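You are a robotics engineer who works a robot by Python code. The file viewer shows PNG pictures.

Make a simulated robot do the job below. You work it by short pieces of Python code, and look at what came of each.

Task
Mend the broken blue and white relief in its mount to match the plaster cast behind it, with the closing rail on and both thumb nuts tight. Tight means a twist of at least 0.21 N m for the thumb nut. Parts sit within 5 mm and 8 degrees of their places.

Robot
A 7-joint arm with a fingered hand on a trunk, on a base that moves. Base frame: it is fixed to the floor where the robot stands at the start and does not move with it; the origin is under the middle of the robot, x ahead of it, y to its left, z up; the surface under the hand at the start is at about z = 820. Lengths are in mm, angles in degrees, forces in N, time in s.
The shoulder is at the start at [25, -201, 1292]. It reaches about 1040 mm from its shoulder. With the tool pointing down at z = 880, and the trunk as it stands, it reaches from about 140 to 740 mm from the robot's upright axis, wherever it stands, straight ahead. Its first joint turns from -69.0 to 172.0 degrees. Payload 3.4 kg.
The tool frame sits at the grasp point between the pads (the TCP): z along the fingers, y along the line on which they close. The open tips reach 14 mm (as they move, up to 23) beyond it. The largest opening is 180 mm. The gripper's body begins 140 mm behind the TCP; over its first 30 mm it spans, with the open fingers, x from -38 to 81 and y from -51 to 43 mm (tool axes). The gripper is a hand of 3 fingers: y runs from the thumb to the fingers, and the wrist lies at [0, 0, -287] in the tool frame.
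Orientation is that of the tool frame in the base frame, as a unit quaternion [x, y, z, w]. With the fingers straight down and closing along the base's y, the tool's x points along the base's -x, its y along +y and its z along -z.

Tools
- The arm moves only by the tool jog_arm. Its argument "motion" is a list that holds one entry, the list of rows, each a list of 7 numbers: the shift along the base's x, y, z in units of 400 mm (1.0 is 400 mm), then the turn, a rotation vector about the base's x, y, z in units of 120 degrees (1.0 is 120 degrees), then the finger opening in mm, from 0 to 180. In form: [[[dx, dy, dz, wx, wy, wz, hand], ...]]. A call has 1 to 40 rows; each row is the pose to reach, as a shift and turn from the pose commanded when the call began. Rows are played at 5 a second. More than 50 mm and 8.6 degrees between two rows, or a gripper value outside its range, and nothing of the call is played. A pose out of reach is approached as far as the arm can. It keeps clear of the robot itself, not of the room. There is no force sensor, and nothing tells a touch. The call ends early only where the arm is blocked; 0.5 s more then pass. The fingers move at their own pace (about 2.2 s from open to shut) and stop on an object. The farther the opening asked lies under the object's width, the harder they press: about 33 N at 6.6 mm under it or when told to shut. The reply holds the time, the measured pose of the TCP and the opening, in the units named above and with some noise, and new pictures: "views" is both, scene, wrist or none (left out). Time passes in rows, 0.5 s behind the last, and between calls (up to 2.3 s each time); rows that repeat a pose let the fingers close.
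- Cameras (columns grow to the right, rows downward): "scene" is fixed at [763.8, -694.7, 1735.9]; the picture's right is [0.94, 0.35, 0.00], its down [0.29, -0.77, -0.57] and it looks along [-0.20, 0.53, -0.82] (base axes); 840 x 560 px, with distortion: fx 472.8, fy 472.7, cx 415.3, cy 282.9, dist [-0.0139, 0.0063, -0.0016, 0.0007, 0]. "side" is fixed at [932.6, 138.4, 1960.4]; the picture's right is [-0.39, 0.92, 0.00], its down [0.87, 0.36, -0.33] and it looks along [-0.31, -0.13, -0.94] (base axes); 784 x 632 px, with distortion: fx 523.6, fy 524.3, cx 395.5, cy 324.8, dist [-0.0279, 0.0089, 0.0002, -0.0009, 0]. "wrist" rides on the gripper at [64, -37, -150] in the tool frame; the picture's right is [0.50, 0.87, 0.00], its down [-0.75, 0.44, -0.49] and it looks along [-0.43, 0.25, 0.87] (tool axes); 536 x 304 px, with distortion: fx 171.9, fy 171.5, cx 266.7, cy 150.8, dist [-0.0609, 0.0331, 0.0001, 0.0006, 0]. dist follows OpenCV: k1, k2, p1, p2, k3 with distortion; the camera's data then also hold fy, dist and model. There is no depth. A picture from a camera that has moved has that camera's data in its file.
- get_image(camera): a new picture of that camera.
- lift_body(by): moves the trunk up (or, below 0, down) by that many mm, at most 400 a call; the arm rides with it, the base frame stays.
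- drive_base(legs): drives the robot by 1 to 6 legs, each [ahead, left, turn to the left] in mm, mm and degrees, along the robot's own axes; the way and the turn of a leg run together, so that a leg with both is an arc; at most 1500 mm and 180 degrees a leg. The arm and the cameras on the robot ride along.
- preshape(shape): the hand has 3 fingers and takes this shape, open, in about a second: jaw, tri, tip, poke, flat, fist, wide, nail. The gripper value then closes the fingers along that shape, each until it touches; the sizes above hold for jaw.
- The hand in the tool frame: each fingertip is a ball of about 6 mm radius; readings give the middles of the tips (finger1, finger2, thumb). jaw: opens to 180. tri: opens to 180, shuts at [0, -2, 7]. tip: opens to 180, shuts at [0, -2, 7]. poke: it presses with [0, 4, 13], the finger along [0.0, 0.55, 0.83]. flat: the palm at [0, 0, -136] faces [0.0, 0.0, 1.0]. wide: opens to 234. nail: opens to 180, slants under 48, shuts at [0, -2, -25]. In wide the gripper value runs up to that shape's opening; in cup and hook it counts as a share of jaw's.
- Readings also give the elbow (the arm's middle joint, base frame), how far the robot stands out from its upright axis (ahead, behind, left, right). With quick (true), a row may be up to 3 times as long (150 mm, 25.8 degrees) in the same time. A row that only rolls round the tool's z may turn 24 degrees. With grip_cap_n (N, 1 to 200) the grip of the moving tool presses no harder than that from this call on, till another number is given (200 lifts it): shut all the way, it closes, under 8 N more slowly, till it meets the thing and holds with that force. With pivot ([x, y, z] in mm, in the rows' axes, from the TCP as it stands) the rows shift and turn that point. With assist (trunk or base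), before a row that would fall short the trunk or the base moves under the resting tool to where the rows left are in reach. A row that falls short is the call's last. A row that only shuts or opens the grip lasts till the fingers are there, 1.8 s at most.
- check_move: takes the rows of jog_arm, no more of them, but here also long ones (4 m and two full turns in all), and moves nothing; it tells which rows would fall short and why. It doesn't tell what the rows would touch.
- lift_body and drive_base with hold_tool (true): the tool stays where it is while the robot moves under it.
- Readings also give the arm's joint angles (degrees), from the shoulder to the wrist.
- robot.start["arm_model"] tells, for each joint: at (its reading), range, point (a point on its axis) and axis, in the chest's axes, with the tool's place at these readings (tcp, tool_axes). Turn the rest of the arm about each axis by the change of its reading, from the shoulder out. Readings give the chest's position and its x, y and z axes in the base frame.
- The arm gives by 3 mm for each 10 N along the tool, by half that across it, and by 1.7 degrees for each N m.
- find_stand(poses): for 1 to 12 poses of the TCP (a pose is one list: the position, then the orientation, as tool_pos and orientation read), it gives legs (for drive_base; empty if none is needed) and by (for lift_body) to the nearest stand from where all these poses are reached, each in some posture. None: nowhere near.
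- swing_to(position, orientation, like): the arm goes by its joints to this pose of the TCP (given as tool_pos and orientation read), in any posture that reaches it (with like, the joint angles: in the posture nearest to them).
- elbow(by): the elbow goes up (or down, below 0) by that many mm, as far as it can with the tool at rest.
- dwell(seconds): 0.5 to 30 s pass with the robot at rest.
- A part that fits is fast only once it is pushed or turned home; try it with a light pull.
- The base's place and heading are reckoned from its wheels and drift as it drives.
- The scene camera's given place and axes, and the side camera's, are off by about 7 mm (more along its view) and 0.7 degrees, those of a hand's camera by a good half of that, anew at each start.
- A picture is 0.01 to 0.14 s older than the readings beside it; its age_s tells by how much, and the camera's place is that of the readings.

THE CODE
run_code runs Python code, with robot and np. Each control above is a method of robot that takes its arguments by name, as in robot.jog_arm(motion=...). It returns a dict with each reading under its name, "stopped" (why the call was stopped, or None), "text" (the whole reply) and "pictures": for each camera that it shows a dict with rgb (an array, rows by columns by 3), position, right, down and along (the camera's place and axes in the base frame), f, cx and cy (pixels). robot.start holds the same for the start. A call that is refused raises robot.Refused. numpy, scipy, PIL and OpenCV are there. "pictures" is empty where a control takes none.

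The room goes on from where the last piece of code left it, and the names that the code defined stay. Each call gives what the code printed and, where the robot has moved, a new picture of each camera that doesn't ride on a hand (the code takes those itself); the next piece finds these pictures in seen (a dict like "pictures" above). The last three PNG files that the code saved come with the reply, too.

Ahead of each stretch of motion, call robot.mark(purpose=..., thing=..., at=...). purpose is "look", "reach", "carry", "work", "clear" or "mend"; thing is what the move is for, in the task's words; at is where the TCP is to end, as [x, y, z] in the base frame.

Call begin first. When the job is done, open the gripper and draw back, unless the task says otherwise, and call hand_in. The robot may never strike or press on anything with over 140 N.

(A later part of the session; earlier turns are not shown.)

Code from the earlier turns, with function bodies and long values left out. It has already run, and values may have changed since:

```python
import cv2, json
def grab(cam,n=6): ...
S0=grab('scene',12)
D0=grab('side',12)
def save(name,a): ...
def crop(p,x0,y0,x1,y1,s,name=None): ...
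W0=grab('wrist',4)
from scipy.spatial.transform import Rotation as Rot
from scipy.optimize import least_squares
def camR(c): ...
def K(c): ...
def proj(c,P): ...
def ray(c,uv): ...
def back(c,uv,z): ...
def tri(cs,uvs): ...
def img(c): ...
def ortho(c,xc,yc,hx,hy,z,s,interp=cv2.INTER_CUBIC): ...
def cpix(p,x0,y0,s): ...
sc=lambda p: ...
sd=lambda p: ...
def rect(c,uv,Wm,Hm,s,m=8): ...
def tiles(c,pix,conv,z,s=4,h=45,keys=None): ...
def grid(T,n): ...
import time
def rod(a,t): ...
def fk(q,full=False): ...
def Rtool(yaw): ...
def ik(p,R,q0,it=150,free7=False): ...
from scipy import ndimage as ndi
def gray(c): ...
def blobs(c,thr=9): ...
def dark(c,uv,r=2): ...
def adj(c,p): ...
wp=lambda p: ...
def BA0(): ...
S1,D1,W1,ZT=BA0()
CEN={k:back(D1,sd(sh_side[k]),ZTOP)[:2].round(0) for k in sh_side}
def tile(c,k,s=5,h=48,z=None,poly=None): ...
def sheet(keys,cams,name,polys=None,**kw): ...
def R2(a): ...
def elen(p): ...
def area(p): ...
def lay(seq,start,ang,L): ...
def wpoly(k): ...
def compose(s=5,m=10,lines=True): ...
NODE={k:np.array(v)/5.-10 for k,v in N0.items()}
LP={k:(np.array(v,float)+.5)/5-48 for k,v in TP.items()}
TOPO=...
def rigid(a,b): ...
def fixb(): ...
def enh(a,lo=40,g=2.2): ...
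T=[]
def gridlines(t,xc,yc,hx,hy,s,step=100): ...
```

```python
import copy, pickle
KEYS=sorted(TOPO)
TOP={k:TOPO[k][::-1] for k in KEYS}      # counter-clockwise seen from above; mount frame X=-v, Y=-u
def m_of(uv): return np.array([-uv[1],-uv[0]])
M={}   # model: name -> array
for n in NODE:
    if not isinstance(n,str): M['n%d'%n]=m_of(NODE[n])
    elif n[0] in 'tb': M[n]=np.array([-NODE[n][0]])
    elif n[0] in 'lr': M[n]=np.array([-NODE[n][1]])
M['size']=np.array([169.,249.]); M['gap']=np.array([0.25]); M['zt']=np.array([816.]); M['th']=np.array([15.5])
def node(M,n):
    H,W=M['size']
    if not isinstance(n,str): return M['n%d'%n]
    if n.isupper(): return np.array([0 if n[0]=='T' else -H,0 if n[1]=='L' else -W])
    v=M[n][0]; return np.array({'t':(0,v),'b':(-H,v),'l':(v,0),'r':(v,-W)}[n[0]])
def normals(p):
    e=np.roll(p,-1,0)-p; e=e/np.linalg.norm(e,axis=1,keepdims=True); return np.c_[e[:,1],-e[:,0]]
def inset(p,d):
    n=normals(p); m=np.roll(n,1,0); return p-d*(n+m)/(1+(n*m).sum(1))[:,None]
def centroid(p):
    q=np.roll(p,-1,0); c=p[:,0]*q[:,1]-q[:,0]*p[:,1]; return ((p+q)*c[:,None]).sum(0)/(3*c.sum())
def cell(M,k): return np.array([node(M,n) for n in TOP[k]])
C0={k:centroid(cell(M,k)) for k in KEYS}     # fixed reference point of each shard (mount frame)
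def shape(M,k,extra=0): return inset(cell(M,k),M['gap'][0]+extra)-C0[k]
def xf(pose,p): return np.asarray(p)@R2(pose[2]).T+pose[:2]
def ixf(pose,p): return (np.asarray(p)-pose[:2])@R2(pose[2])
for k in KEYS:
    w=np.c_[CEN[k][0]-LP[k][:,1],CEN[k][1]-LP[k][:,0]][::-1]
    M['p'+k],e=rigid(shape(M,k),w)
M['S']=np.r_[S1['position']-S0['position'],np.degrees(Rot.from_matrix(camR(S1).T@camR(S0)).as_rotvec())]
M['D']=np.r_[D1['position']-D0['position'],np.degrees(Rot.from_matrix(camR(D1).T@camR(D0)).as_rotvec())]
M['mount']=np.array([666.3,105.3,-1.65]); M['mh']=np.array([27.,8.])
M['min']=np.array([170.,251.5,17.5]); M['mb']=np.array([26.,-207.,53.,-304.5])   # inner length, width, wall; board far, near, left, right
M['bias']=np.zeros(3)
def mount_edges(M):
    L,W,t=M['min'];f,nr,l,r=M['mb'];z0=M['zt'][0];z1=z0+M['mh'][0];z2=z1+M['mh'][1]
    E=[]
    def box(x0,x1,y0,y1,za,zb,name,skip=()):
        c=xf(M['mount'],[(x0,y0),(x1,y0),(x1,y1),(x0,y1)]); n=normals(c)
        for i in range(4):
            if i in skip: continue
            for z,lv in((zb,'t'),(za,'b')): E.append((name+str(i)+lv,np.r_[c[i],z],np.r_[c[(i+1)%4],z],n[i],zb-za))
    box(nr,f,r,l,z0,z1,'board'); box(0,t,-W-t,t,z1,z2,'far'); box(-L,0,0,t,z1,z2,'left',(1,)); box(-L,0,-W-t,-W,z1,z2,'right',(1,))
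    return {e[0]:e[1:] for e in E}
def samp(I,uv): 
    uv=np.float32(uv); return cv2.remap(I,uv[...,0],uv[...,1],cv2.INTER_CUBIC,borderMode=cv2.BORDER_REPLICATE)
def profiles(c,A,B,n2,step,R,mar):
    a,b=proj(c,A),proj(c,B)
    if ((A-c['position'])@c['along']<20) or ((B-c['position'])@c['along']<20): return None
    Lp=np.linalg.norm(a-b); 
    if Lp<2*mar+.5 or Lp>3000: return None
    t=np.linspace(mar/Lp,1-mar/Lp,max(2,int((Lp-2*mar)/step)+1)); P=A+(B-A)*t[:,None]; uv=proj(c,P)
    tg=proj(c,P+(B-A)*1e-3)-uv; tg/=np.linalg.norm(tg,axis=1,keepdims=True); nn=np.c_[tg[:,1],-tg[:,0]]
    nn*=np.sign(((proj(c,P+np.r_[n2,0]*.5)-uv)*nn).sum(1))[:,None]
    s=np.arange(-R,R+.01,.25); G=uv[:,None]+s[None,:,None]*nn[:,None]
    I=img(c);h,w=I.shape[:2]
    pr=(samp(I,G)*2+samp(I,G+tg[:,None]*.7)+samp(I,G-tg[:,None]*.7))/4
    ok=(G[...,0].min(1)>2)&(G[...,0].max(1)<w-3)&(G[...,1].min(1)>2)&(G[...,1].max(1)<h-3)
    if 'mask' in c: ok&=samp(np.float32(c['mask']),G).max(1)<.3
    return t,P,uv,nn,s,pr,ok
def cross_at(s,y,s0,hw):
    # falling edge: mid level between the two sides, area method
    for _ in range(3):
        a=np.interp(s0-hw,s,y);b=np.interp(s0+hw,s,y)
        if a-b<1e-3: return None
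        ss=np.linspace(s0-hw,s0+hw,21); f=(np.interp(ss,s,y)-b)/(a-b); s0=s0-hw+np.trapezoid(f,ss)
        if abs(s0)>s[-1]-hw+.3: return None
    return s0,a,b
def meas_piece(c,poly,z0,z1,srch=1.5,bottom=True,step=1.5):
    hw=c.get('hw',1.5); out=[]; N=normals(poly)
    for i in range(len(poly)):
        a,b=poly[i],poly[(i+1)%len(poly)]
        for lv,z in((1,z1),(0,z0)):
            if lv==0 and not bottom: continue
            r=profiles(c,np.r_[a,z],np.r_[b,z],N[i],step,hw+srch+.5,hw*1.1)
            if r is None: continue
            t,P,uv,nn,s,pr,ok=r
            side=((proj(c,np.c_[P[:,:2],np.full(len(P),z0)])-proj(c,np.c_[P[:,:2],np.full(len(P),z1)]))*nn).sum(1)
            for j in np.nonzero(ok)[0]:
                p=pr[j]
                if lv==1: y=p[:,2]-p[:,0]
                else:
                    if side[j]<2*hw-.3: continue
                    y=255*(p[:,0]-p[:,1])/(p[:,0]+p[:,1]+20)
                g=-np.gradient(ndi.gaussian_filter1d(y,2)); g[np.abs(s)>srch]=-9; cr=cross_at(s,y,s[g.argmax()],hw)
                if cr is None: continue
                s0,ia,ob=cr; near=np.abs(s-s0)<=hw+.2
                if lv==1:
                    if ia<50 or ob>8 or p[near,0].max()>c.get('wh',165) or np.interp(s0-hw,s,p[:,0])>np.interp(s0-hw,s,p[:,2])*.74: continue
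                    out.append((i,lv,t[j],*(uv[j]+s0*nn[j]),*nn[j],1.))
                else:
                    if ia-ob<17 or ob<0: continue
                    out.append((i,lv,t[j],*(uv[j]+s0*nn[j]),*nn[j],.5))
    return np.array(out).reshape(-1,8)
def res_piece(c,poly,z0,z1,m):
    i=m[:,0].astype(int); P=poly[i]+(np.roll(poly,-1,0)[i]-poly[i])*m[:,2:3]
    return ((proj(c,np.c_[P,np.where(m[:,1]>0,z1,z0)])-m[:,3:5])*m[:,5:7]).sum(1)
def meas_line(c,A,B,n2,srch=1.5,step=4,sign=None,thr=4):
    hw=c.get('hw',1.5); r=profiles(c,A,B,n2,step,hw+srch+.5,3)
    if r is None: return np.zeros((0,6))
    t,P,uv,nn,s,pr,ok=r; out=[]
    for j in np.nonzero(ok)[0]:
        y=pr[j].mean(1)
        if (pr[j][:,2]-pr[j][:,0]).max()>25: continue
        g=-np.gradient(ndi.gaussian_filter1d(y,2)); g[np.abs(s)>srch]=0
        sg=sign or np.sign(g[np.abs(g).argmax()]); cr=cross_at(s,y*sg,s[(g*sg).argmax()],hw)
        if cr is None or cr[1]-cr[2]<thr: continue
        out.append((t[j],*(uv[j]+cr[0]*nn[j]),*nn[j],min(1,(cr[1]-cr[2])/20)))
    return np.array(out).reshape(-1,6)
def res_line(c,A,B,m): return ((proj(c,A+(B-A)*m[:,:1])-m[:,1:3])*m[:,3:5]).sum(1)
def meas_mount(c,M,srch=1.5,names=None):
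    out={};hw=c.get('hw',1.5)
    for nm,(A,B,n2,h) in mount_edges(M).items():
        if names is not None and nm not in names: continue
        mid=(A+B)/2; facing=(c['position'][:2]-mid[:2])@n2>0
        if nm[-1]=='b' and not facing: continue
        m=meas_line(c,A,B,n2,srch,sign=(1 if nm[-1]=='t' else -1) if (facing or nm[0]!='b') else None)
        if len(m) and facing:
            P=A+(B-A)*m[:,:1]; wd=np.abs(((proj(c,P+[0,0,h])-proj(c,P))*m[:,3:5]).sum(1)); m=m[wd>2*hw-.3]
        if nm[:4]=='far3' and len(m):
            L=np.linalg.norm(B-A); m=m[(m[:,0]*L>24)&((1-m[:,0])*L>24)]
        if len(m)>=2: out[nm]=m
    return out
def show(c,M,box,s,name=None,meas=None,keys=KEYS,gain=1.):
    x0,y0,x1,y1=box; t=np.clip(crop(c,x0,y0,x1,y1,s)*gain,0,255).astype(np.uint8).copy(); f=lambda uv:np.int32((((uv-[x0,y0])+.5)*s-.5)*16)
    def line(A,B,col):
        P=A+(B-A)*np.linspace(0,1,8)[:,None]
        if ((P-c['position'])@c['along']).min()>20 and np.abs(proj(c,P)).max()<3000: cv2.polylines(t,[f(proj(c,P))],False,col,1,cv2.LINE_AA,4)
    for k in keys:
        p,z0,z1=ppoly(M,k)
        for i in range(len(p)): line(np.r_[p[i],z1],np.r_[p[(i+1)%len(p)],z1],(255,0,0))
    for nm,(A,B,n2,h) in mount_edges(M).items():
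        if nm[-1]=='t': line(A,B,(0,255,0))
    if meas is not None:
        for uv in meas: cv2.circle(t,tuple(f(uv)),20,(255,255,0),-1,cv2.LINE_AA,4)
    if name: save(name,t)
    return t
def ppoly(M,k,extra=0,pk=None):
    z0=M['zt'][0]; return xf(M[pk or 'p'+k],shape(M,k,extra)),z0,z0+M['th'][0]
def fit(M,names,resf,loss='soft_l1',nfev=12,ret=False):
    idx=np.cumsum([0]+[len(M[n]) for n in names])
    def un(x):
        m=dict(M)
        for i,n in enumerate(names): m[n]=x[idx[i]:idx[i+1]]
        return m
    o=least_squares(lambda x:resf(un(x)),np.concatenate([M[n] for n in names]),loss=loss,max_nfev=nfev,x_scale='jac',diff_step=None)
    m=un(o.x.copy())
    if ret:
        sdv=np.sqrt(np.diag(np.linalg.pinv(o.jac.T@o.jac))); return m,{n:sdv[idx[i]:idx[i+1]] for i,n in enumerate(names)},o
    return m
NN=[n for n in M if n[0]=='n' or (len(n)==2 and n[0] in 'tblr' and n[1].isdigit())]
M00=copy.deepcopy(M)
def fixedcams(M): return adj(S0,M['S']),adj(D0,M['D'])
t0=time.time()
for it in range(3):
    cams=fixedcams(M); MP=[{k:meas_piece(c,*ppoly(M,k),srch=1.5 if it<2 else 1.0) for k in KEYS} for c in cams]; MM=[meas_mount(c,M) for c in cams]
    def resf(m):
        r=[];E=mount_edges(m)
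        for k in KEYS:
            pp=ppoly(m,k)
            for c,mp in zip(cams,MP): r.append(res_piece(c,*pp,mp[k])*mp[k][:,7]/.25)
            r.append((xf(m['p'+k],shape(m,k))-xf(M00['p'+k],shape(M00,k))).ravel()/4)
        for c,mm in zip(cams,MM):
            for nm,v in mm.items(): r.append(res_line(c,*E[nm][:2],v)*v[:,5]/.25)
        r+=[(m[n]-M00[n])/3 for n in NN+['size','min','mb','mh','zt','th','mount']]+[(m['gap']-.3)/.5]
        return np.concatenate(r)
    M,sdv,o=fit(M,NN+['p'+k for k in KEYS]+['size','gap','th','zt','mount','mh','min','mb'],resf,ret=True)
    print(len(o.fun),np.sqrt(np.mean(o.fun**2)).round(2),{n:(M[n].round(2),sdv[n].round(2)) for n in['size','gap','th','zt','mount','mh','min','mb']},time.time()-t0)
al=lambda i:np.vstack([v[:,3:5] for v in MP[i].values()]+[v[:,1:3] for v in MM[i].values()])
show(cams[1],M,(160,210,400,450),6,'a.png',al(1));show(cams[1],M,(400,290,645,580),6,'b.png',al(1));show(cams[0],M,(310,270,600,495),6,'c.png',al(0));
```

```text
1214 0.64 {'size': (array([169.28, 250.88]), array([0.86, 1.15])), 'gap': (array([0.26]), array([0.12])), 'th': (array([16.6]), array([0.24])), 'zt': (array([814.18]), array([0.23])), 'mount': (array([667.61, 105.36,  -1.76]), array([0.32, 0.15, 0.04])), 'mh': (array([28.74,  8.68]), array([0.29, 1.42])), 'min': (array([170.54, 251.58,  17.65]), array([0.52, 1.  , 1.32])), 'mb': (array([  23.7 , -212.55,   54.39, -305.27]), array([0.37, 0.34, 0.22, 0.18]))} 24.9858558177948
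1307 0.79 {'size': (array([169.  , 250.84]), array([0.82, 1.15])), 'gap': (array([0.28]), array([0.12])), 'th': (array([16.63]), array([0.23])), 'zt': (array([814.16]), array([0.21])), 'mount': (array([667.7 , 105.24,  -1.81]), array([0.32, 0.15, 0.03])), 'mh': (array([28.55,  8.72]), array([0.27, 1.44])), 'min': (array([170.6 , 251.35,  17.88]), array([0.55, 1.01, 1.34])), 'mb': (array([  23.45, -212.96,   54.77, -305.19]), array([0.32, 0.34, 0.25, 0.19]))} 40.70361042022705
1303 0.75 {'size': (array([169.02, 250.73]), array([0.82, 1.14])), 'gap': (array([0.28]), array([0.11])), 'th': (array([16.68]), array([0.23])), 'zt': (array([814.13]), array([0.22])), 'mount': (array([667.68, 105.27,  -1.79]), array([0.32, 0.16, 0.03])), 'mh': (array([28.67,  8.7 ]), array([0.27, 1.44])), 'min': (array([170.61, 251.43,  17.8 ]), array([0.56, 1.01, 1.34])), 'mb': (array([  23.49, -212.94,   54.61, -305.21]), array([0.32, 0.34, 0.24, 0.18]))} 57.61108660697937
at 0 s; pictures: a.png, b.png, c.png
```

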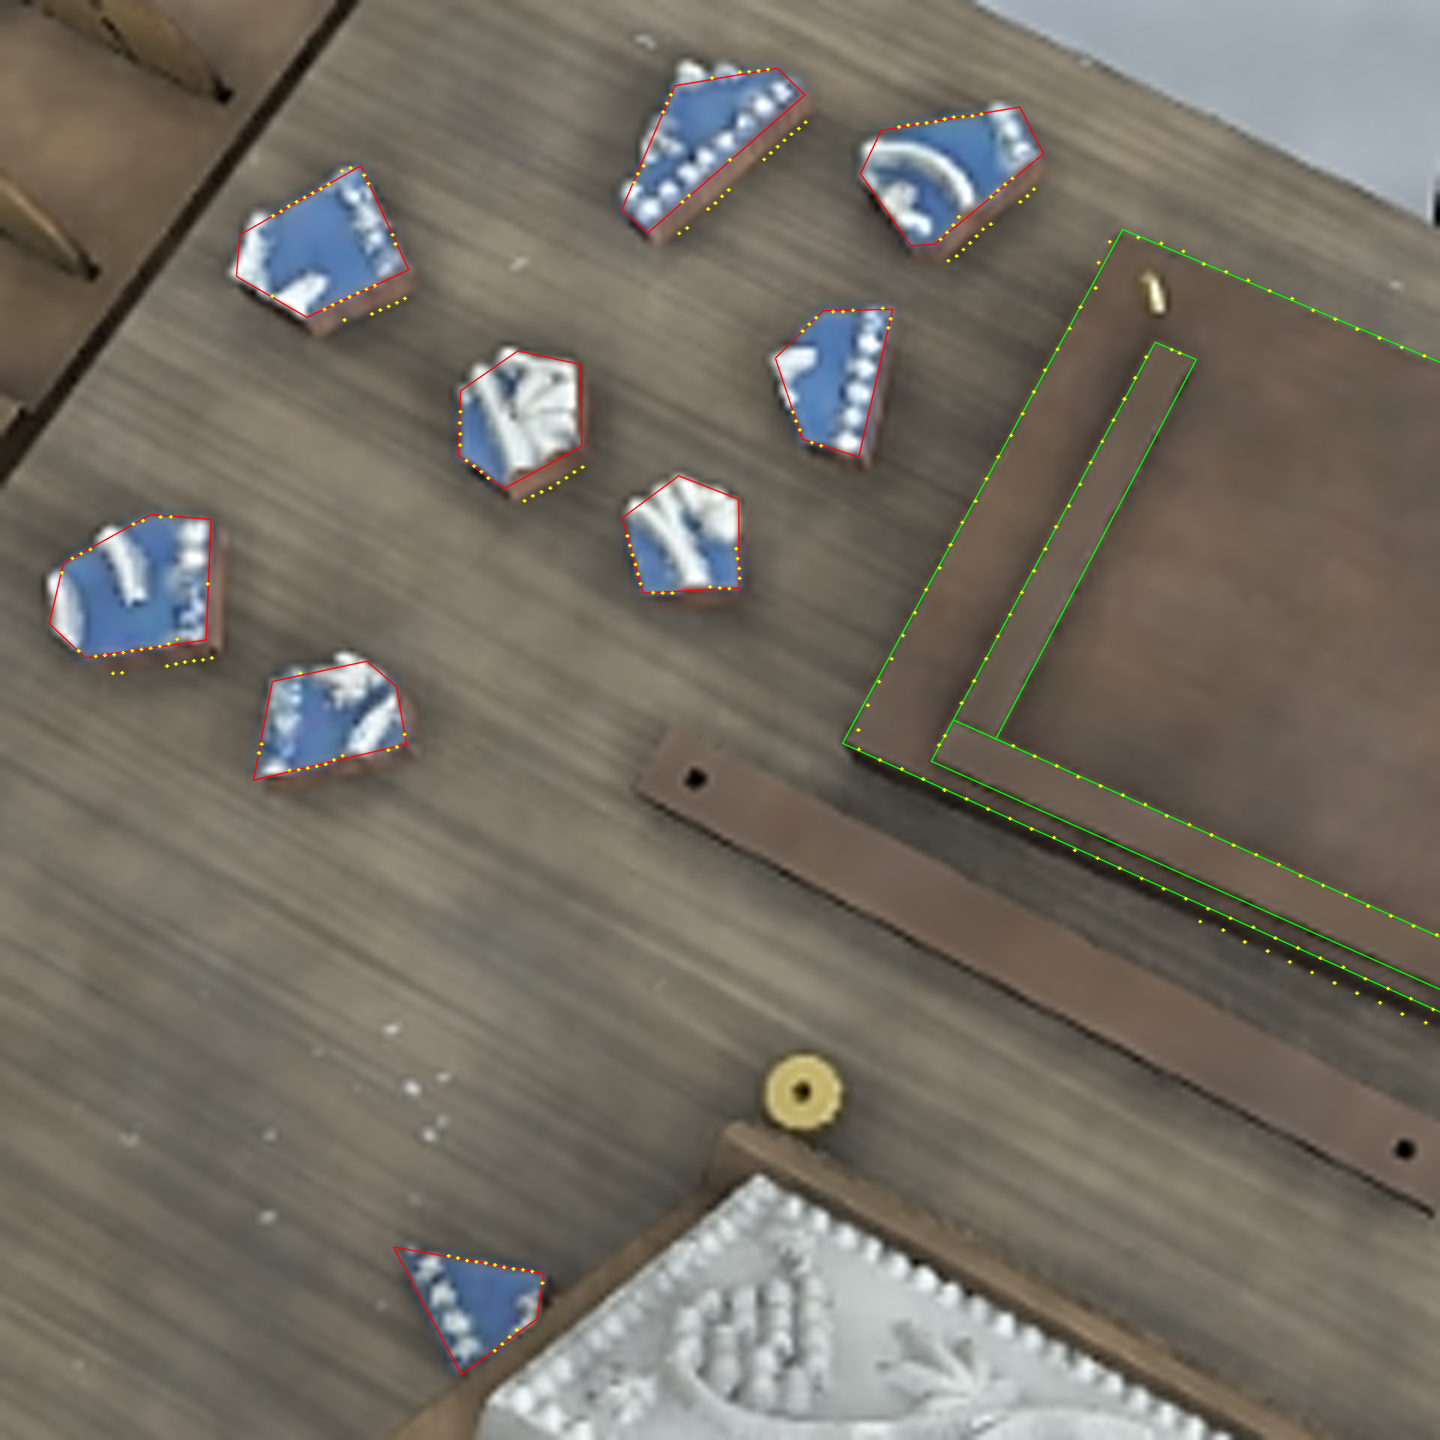

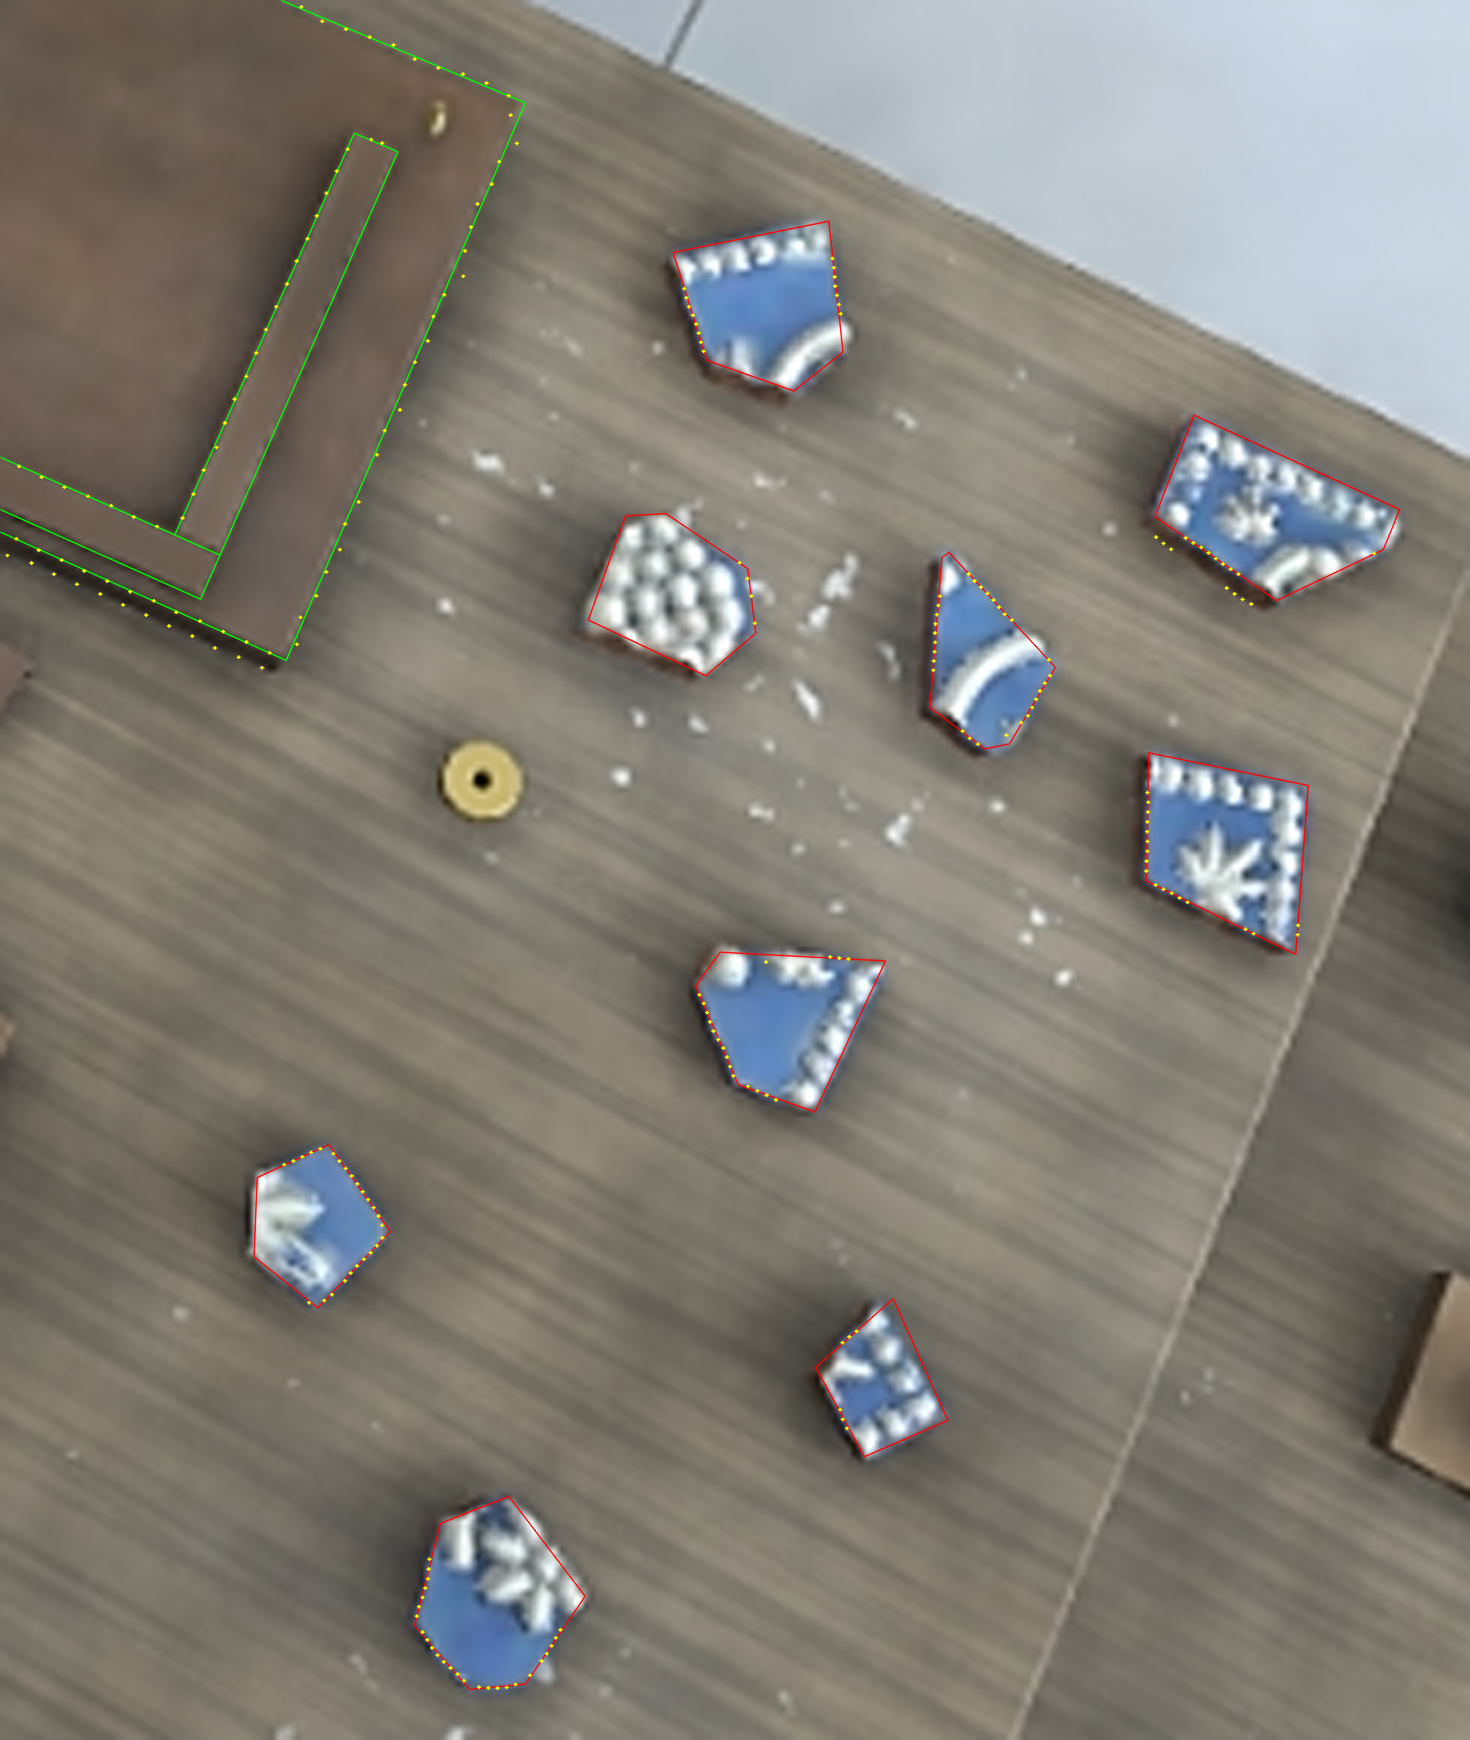

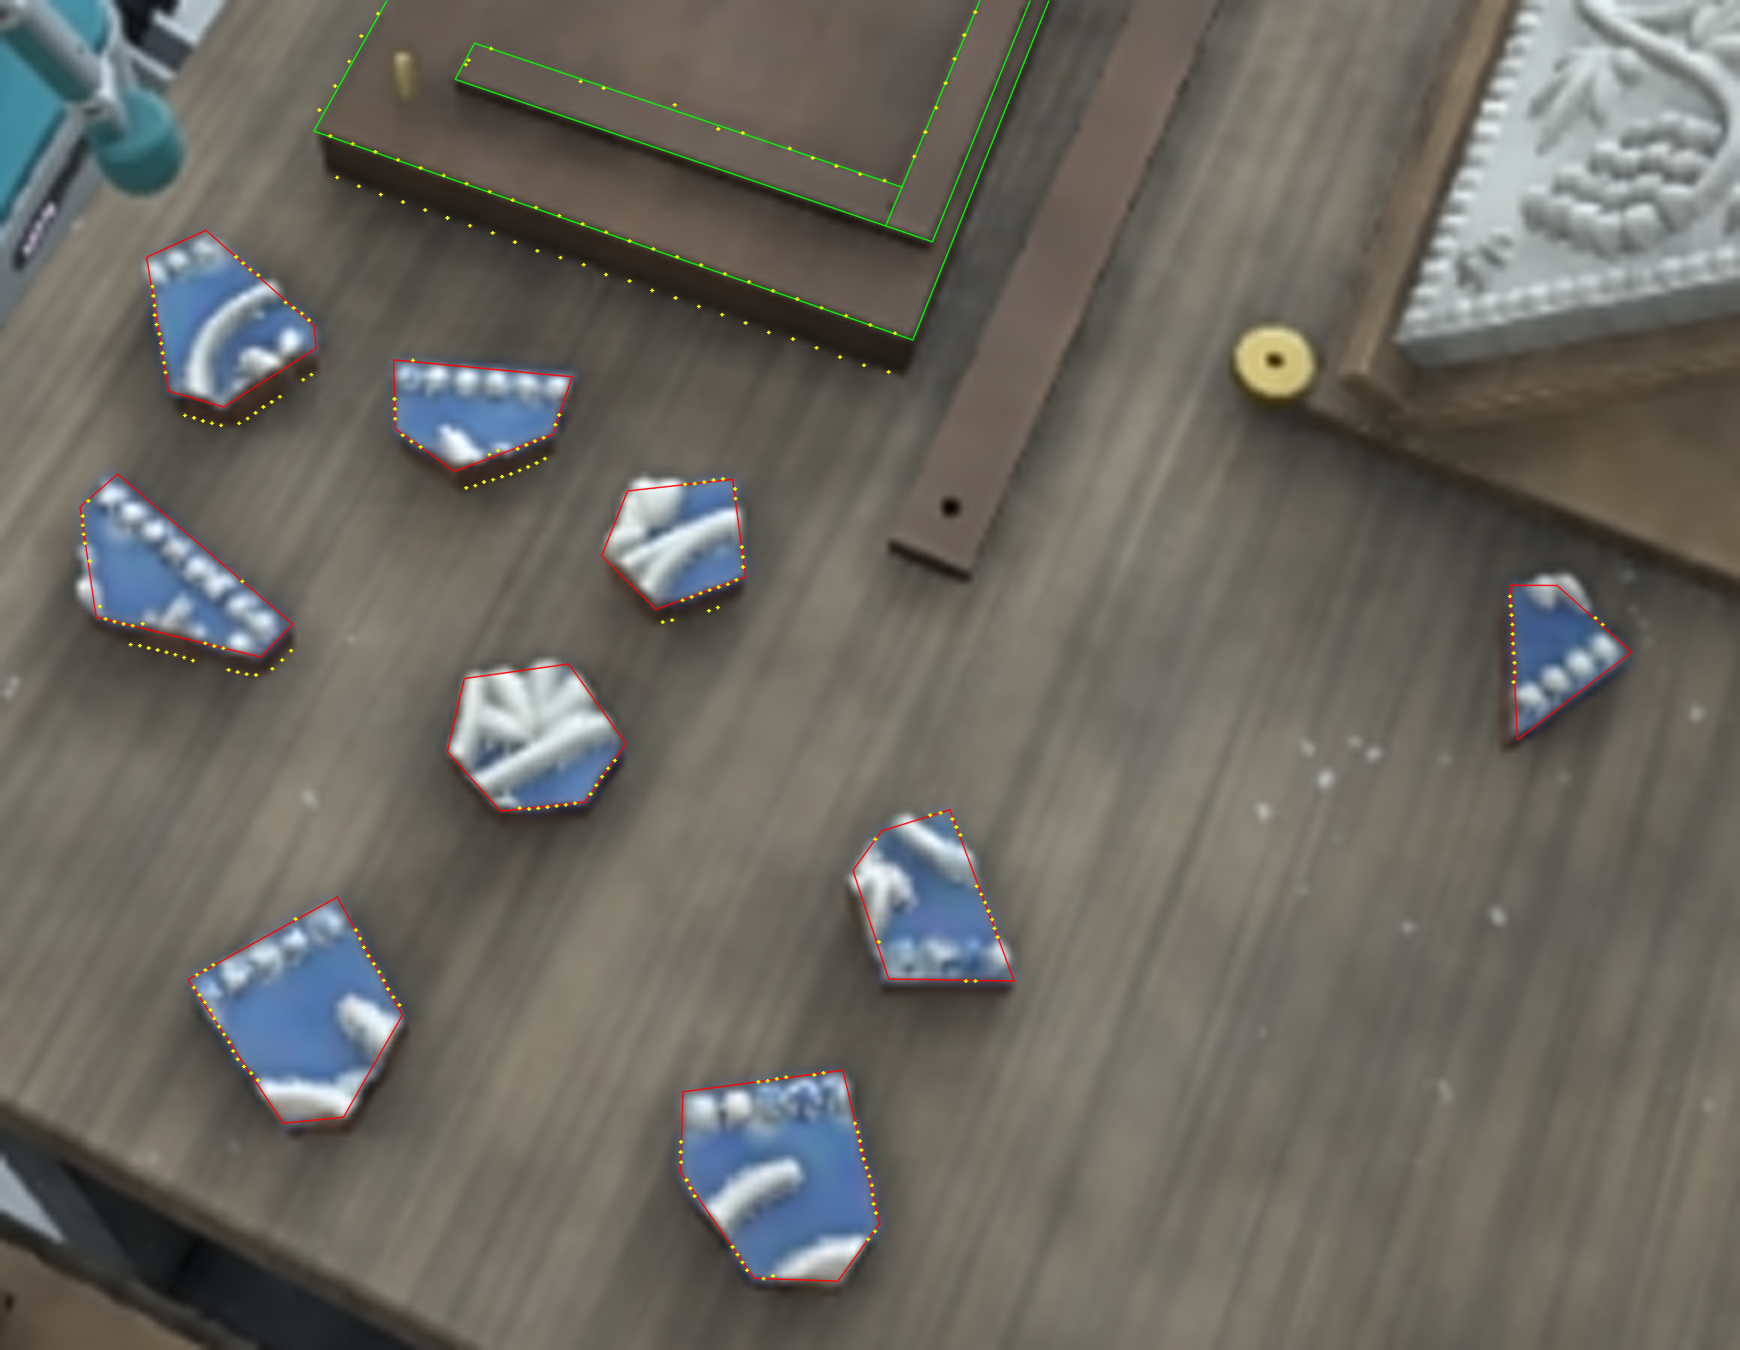

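```python
from scipy.optimize import fsolve, linprog, minimize
RT=6.0
def sdist(poly,P):
    # signed distance of points to a convex CCW polygon, outward normal there, edge index, distance of foot from nearest corner
    P=np.atleast_2d(P); a=poly; e=np.roll(poly,-1,0)-a; L=np.linalg.norm(e,axis=1); u=e/L[:,None]; N=np.c_[u[:,1],-u[:,0]]
    d=P[:,None]-a[None]; t=(d*u).sum(2); h=(d*N).sum(2); tc=np.clip(t,0,L); v=d-tc[...,None]*u; ds=np.linalg.norm(v,axis=2)
    ins=h.max(1)<0; i=np.where(ins,h.argmax(1),ds.argmin(1)); j=np.arange(len(P))
    D=np.where(ins,h.max(1),ds[j,i]); n=np.where(ins[:,None],N[i],v[j,i]/np.maximum(ds[j,i],1e-9)[:,None])
    return D,n,i,np.minimum(t[j,i],L[i]-t[j,i])
def dirs(phi): a=np.radians(phi+np.array([0,120,240])); return np.c_[np.cos(a),np.sin(a)]
def grip(poly,phi):
    U=dirs(phi); x=np.array([0,0,28.])
    for _ in range(30):
        D,n,i,cv_=sdist(poly,x[:2]+x[2]*U); J=np.c_[n,(n*U).sum(1)]
        dx=np.linalg.solve(J.T@J+1e-6*np.eye(3),J.T@(RT-D)); x+=dx*min(1,5/max(np.abs(dx).max(),1e-9))
        if np.abs(RT-D).max()<1e-3: break
    ang=np.degrees(np.arctan2(n[:,0]*U[:,1]-n[:,1]*U[:,0],(n*U).sum(1)))
    return dict(phi=phi,c=x[:2],r=x[2],ang=ang,edge=i,cv=cv_,n=n,ok=np.abs(RT-D).max()<.01)
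for k in KEYS:
    G=[grip(shape(M,k),p) for p in range(0,120,3)]
    print(k,' '.join('%d:%d/%d'%(g['phi'],np.abs(g['ang']).max(),g['cv'].min()) for g in G if g['ok'] and g['cv'].min()>3 and np.abs(g['ang']).max()<33))
def nb(k):
    out=[]
    for i,n in enumerate(TOP[k]):
        n2=TOP[k][(i+1)%len(TOP[k])]; o=[j for j in KEYS if j!=k and n in TOP[j] and n2 in TOP[j]]
        if o: out.append(o[0])
        else:
            nn=normals(cell(M,k))[i]; out.append('far' if nn[0]>.9 else 'near' if nn[0]<-.9 else 'left' if nn[1]>0 else 'right')
    return out
NB={k:nb(k) for k in KEYS}
def cone(k,placed):
    N=normals(cell(M,k)); b=[i for i,o in enumerate(NB[k]) if o in placed or o in('far','left','right')]
    a=np.degrees(np.arctan2(N[b,1],N[b,0])); return a.max()-90,a.min()+90,[NB[k][i] for i in b]
ORDER='KJAQIMHCRDLFPNGBOE'
for i,k in enumerate(ORDER): lo,hi,b=cone(k,list(ORDER[:i])); print(k,round(lo),round(hi),'width',round(hi-lo),b,'turn',round((M['mount'][2]-M['p'+k][2]+180)%360-180))
```

```text
A 90:30/4 93:27/6 96:23/6 99:21/5 102:18/4
B 24:30/17 27:30/19
C 18:26/4 21:23/6 24:20/8 27:17/10 30:14/12 33:15/14 36:18/16 39:21/18 42:24/18 45:27/16 48:30/14
D 15:20/4 18:17/6 21:14/8 24:11/9 27:8/11 30:10/9 33:13/7 36:16/5 39:19/4 81:21/3 84:18/5 87:15/6 90:12/8 93:9/10 96:8/8 99:11/7 102:14/5 105:17/4
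E 30:29/9 33:27/8 36:24/6 39:20/4 60:30/4
F 18:25/3 21:23/5 24:26/6 27:29/4 96:21/3 99:18/5 102:15/6 105:15/6 108:18/4
G 0:25/9 3:28/7 6:31/6 36:24/5 39:20/7 42:18/5 45:15/3 66:28/4 69:25/6 72:22/8 75:19/11 78:20/10 81:23/8 84:26/7 87:29/6 90:32/5 111:29/4 114:26/6 117:23/8
H 45:32/7 48:31/5 105:31/4 108:30/6
I 0:24/4 87:32/12 90:30/13 93:27/15 96:23/15 99:21/13 102:18/12 105:14/11 108:12/9 111:15/8 114:18/6 117:21/5
J 9:18/3 12:15/4 15:14/6 18:18/7 21:21/9 24:24/10 27:26/11 30:29/9 87:32/6 90:30/4 93:27/3
K 48:31/17 51:30/13
L 18:23/3 60:20/4 63:17/6 66:15/6 69:18/4 108:27/3 111:30/4
M 27:20/3 30:17/4 51:31/3 54:28/5 57:25/7 60:23/9 63:26/11 66:29/10 69:32/10
N 75:29/3 78:26/5 81:23/6 84:24/7 87:26/8 90:30/10
O 30:29/6 33:27/8 36:24/9 39:20/11 42:18/12 45:15/14 48:11/14 51:9/13 54:6/11 57:6/10 60:9/8 63:12/7 66:15/5 69:18/4
P 15:24/3 45:26/4 81:29/4 84:26/6 87:23/7 90:20/9 93:21/8 96:24/6 99:27/4
Q 60:30/5 63:27/4
R 0:22/4 3:24/6 6:27/4 33:17/3 36:14/5 39:16/7 42:19/7 45:22/5 48:25/3 81:22/3 84:19/5 87:16/7 90:13/9 93:10/7 96:7/5 99:4/4
K -90 0 width 90 ['right', 'far'] turn 92
J -90 -11 width 79 ['K', 'far'] turn 144
A -90 1 width 91 ['J', 'far'] turn -142
Q 0 90 width 90 ['left', 'far'] turn -46
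I 5 90 width 85 ['far', 'Q'] turn 33
M -42 7 width 49 ['A', 'far', 'I'] turn 123
H 0 19 width 19 ['I', 'Q', 'left', 'M'] turn 159
C 0 69 width 69 ['M', 'H', 'left'] turn -51
R 8 66 width 57 ['M', 'C', 'A'] turn -54
D 13 58 width 45 ['R', 'J', 'A'] turn -89
L -10 51 width 61 ['D', 'K', 'J'] turn -38
F -47 65 width 112 ['D', 'R'] turn 90
P 2 41 width 39 ['L', 'D', 'F'] turn 162
N 0 75 width 75 ['C', 'left'] turn -13
G 4 28 width 24 ['F', 'R', 'C', 'N'] turn 60
B -36 0 width 36 ['K', 'L', 'right'] turn -161
O -40 27 width 66 ['B', 'L', 'P'] turn 95
E -10 10 width 20 ['O', 'P', 'F', 'G'] turn 74
at 0 s; pictures: none, as the robot has not moved
```

```python
ORDER='KJAQIMHCRDLNGFPBOE'
robot.mark(purpose='reach',thing='first shard of the relief (far right corner)',at=[496,476,830])
r=robot.lift_body(by=100); print(r['text'])
r=robot.drive_base(legs=[[190,240,0],[0,0,25]]); print(r['text'])
```

```text
time_s: 4.2
tool_pos: [399.1, -394.9, 1148.0]
orientation: [0.0, 1.0, 0.0, -0.001]
width: 180.2
shape: jaw
fingertips: [[83.0, 47.7, 7.0], [-83.1, 47.9, 7.6], [-0.8, -95.7, 7.4]]
joint angles: [81.7, 83.3, -63.7, 130.7, 100.9, -104.3, -41.5]
elbow: [94.9, -581.6, 1345.5]
out of reach, approached as far as the arm can: row 1
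trunk travel left (down, up): [-449.0, 93.0]
robot x, y, heading: [1.9, -0.1, 0.1]
stands out: [491.0, 257.0, 239.0, 663.0]
chest position: [3.3, -8.8, 1342.5]
chest axes: [[1.0, 0.0, -0.0064], [0.0, 1.0, 0.0057], [0.0064, -0.0057, 1.0]]
time_s: 7.7
tool_pos: [718.6, 52.0, 1149.3]
orientation: [-0.216, 0.976, 0.0, -0.001]
width: 180.2
shape: jaw
fingertips: [[83.0, 47.7, 7.0], [-83.1, 47.9, 7.6], [-0.8, -95.7, 7.4]]
joint angles: [81.7, 83.3, -63.7, 130.8, 100.9, -104.3, -41.5]
elbow: [516.5, -239.6, 1346.8]
trunk travel left (down, up): [-449.0, 93.0]
robot x, y, heading: [189.2, 247.9, 24.8]
stands out: [490.0, 281.0, 258.0, 663.0]
chest position: [198.0, 239.3, 1342.7]
chest axes: [[0.9083, 0.4184, -0.0061], [-0.4183, 0.9083, 0.0057], [0.0079, -0.0026, 1.0]]
at 8 s; pictures: scene, side
```

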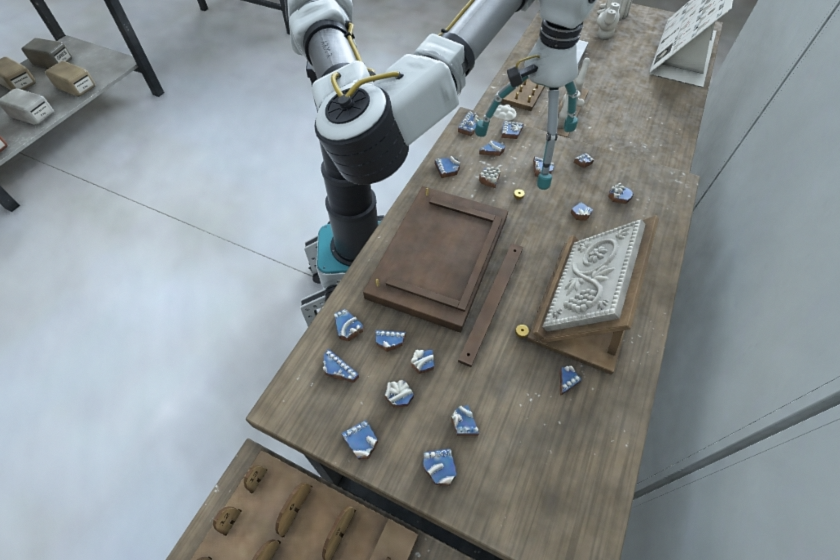

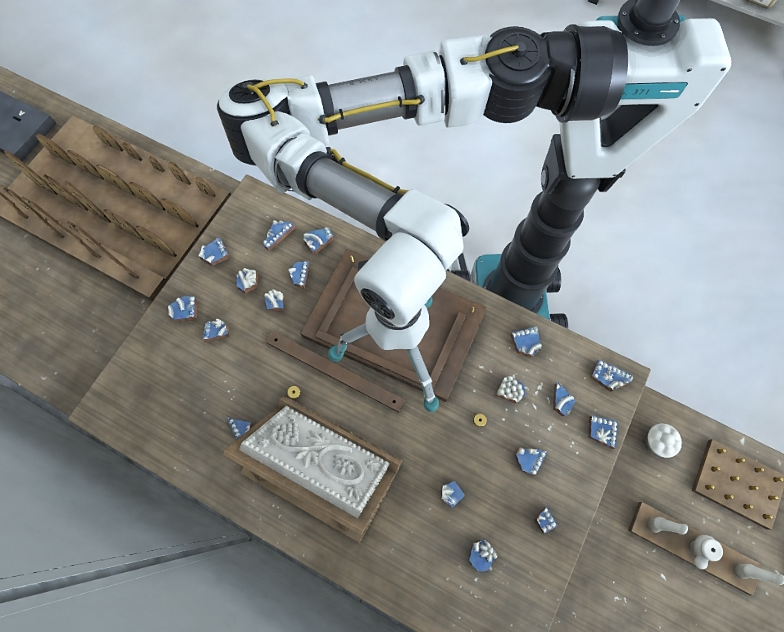

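```python
r=robot.get_image(camera='wrist'); print(r.keys()); print(r['text'])
ps=[robot.get_image(camera='wrist')['pictures']['wrist'] for i in range(8)]
print(np.array([np.r_[p['position'],p['along'],p['right']] for p in ps]).round(4))
W2=grab('wrist',6); crop(W2,0,0,536,304,3,'a.png');
```

```text
dict_keys(['stopped', 'text', 'taken', 'pictures'])
taken
[[ 6.7550e+02 -8.0000e+00  1.2995e+03  2.8200e-01  4.0290e-01 -8.7070e-01
  -8.1740e-01  5.7600e-01  1.8000e-03]
 [ 6.7550e+02 -8.0000e+00  1.2995e+03  2.8200e-01  4.0290e-01 -8.7070e-01
  -8.1740e-01  5.7600e-01  1.8000e-03]
 [ 6.7550e+02 -8.0000e+00  1.2995e+03  2.8200e-01  4.0290e-01 -8.7070e-01
  -8.1740e-01  5.7600e-01  1.8000e-03]
 [ 6.7550e+02 -8.0000e+00  1.2995e+03  2.8200e-01  4.0290e-01 -8.7070e-01
  -8.1740e-01  5.7600e-01  1.8000e-03]
 [ 6.7550e+02 -8.0000e+00  1.2995e+03  2.8200e-01  4.0290e-01 -8.7070e-01
  -8.1740e-01  5.7600e-01  1.8000e-03]
 [ 6.7550e+02 -8.0000e+00  1.2995e+03  2.8200e-01  4.0290e-01 -8.7070e-01
  -8.1740e-01  5.7600e-01  1.8000e-03]
 [ 6.7550e+02 -8.0000e+00  1.2995e+03  2.8200e-01  4.0290e-01 -8.7070e-01
  -8.1740e-01  5.7600e-01  1.8000e-03]
 [ 6.7550e+02 -8.0000e+00  1.2995e+03  2.8200e-01  4.0290e-01 -8.7070e-01
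  -8.1740e-01  5.7600e-01  1.8000e-03]]
at 8 s; pictures: a.png
```

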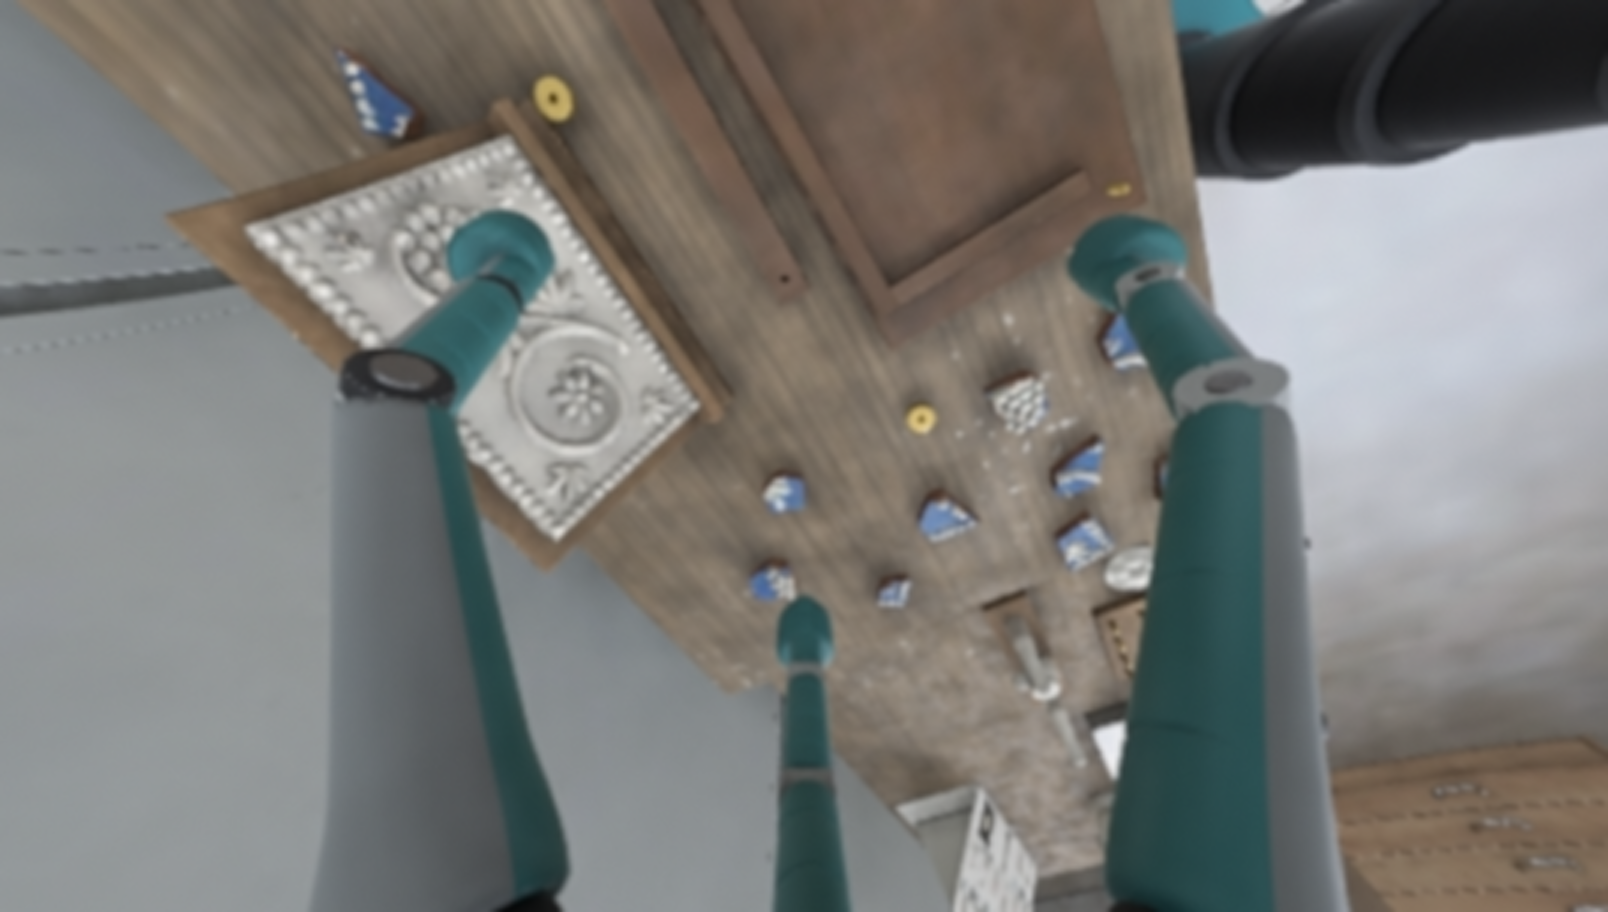

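```python
al_=np.radians(29.5); c30,s30=np.cos(np.radians(30)),.5
RC=np.array([[s30,c30,0],[-np.cos(al_)*c30,np.cos(al_)*s30,-np.sin(al_)],[-np.sin(al_)*c30,np.sin(al_)*s30,np.cos(al_)]])  # rows: camera axes in tool frame
def toolR(p):
    U,_,V=np.linalg.svd(camR(p).T@RC); return U@V
def yaw_of(R): return np.degrees(np.arctan2(-R[0,1],R[1,1]))
ST={'pos':np.array([718.6,52.0,1149.3]),'R':toolR(W2),'open':180.,'q':np.array([81.7,83.3,-63.7,130.8,100.9,-104.3,-41.5]),'stand':1,'tips':np.array([[83.0,47.7,7.0],[-83.1,47.9,7.6],[-0.8,-95.7,7.4]]),
    'chest':np.array([198.0,239.3,1342.7]),'cax':np.array([[0.9083,0.4184,-0.0061],[-0.4183,0.9083,0.0057],[0.0079,-0.0026,1.0]])}
ST['psi']=yaw_of(ST['R']); print(ST['psi'],ST['R'][:,2],Rot.from_matrix(ST['R']).as_quat(),(W2['position']-ST['pos'])@ST['R'])
R0_=toolR(W0); print(Rot.from_matrix(R0_).as_quat(),(W0['position']-[398.6,-397.1,1081.0])@R0_)
VIEWS=[]
def addview(p,tag,pos,tips,stand,**kw):
    v={k:p[k] for k in('position','right','down','along','f','fy','cx','cy','dist')}; v['avg']=np.float32(p['avg']); v.update(tag=tag,tp=np.array(pos,float),tR=toolR(p),tips=np.array(tips,float),stand=stand,hw=2.5,**kw); VIEWS.append(v); return v
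addview(W0,'start',[398.6,-397.1,1081.0],ST['tips'],0); addview(W2,'stand1',ST['pos'],ST['tips'],1)
LOG=[]
def update(r,tag='',n=3,quiet=False):
    ST['pos']=np.array(r['tool_pos']); ST['q']=np.array(r['joint angles']); ST['tips']=np.array(r['fingertips']); ST['width']=r['width']
    ST['chest']=np.array(r['chest position']); ST['cax']=np.array(r['chest axes']); ST['base']=np.array(r['robot x, y, heading']); ST['r']=r
    p=grab('wrist',n); ST['R']=toolR(p); ST['psi']+=(yaw_of(ST['R'])-ST['psi']+180)%360-180
    v=addview(p,tag,ST['pos'],ST['tips'],ST['stand']); LOG.append((tag,r['text']))
    extra=[l for l in r['text'].split('\n') if l.split(':')[0] not in r]
    if not quiet: print('[%d %s] t=%.1f'%(len(VIEWS)-1,tag,r['time_s']),ST['pos'],'psi %.2f'%ST['psi'],'tilt',np.degrees(ST['R'][:2,2]).round(2),'w',r['width'],'q',ST['q'].round().astype(int).tolist(),'chest z',ST['chest'][2],'tips',ST['tips'].tolist(),r['stopped'] or '',extra or '')
    return v
def mkpath(wps,v=42.,w=8.2,rad=25.,ease=(.35,.2),start=None):
    # wps: (x,y,z,psi,opening[,speed]); rounded corners, eased ends
    P=[np.r_[ST['pos'],ST['psi'],ST['open']] if start is None else np.array(start,float)]+[np.array(p[:5],float) for p in wps]; sp=[p[5] if len(p)>5 else v for p in wps]
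    D=[P[0]];V=[]
    for i in range(1,len(P)):
        a,b=P[i-1],P[i]; la=np.linalg.norm((b-a)[:3])
        if i<len(P)-1:
            c=P[i+1]; lb=np.linalg.norm((c-b)[:3]); fa=min(.45,rad/max(la,1e-6)); fb=min(.45,rad/max(lb,1e-6)); e0=b+(a-b)*fa; e1=b+(c-b)*fb
        else: e0=b
        s0=D[-1]
        for t in np.linspace(0,1,41)[1:]: D.append(s0+(e0-s0)*t); V.append(sp[i-1])
        if i<len(P)-1:
            for t in np.linspace(0,1,21)[1:]: D.append((1-t)**2*e0+2*t*(1-t)*b+t*t*e1); V.append(sp[i-1]*(1-t)+sp[i]*t)
    D=np.array(D); d=np.diff(D,axis=0); s=np.r_[0,np.cumsum(np.maximum.reduce([np.linalg.norm(d[:,:3],axis=1)/np.array(V),np.abs(d[:,3])/w,np.abs(d[:,4])/20,np.full(len(d),1e-9)]))]
    for n in range(1,200):
        i=np.arange(n); st=np.minimum.reduce([np.ones(n),ease[0]+.33*i,ease[1]+.27*(n-1-i)])
        if st.sum()>=s[-1]: break
    u=np.cumsum(st)/st.sum()*s[-1]
    return np.stack([np.interp(u,s,D[:,j]) for j in range(5)],1)
def mkrows(path,level=True,base=None):
    p0,psi0=(ST['pos'],ST['psi']) if base is None else (np.array(base[:3]),base[3])
    tilt=Rot.from_matrix(Rtool(ST['psi'])@ST['R'].T).as_rotvec(); rows=[]
    for i,p in enumerate(path):
        a=np.radians(p[3]-psi0); f=min(1,(i+1)/max(1,len(path)*.5)) if level and abs(a)<4.5 else 0
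        t=tilt*f/2; cz,sz=np.cos(a/2),np.sin(a/2)
        w_=cz-sz*t[2]; vec=cz*t+np.array([0,0,sz])+np.cross([0,0,sz],t); nv=np.linalg.norm(vec)
        rv=vec/nv*2*np.arctan2(nv,w_) if nv>1e-9 else np.zeros(3)
        rows.append([*((p[:3]-p0)/400),*(np.degrees(rv)/120),float(np.clip(p[4],0,180))])
    return [[float(x) for x in r] for r in rows]
def run(path,tag='',level=True,check=True,base=None,**kw):
    rows=mkrows(path,level,base); assert len(rows)<=40,len(rows)
    if check:
        c=robot.check_move(motion=[rows]); ST['chk']=c
        if 'short' in c['text'] and 'no row' not in c['text'].lower(): print('CHECK:',c['text']); raise RuntimeError('check')
    r=robot.jog_arm(motion=[rows],**kw); ST['open']=path[-1][4]; ST['psi']=path[-1][3]; ST['aim']=np.array(path[-1])
    v=update(r,tag); print('   rows',len(rows),'err',(ST['pos']-path[-1][:3]).round(1),round(ST['psi']-path[-1][3],2)); return v
def predict(path,q=None,chest=None,cax=None):
    q=ST['q'].copy() if q is None else q; chest=ST['chest'] if chest is None else chest; cax=ST['cax'] if cax is None else cax; out=[]
    for p in path:
        q,e=ik(cax@(p[:3]-chest),cax@Rtool(p[3]),q,it=30); out.append(np.r_[q,e])
    return np.array(out)
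g=grip(shape(M,'K'),49.5); cK=xf(M['pK'],g['c']); psiK=(49.5+M['pK'][2]-30+135)%120-135; print(g,cK,psiK)
pa=mkpath([(590,290,990,-35,2*g['r']+8),(cK[0],cK[1],900,psiK,2*g['r']+8)])
print(len(pa)); print(predict(pa).round()[::3]); print(robot.check_move(motion=[mkrows(pa)]))
```

```text
24.830990100923824 [-1.86830829e-03  4.29984714e-04 -9.99998162e-01] [-2.14999786e-01  9.76613625e-01  4.10807784e-04 -8.66085151e-04] [  64.53955252  -36.17700161 -150.14499897]
[ 9.76450045e-06  9.99999738e-01  6.84733305e-04 -2.35261332e-04] [  62.66996171  -34.09565432 -150.11736161]
{'phi': 49.5, 'c': array([-3.70773497,  3.06194678]), 'r': np.float64(34.81540935656246), 'ang': array([-29.60479073,  28.82888549,  19.5       ]), 'edge': array([3, 4, 1]), 'cv': array([20.22747501, 15.53134222, 29.71796216]), 'n': array([[ 0.18901334,  0.98197452],
       [-0.77352079,  0.63377092],
       [ 0.        , -1.        ]]), 'ok': np.True_} [500.78902728 480.58054204] -74.17015439048134
16
[[  81.   83.  -64.  131.  100. -103.  -38.    0.]
 [  77.   75.  -69.  140.   94.  -98.   -2.    0.]
 [  71.   60.  -76.  142.   83.  -96.   37.    0.]
 [  66.   42.  -82.  138.   72.  -97.   71.    0.]
 [  61.   24.  -86.  126.   64.  -99.   98.    0.]
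 [  59.   16.  -87.  119.   61.  -99.  109.    0.]]
{'stopped': None, 'text': 'every row is in reach\nfingertips at the last pose, as now bent (base frame): [[523.0, 574.0, 893.0], [568.0, 414.0, 893.0], [407.0, 455.0, 894.0]]', 'every row is in reach': '', 'fingertips at the last pose, as now bent (base frame)': [[523.0, 574.0, 893.0], [568.0, 414.0, 893.0], [407.0, 455.0, 894.0]], 'pictures': {}}
at 8 s; pictures: scene, side
```

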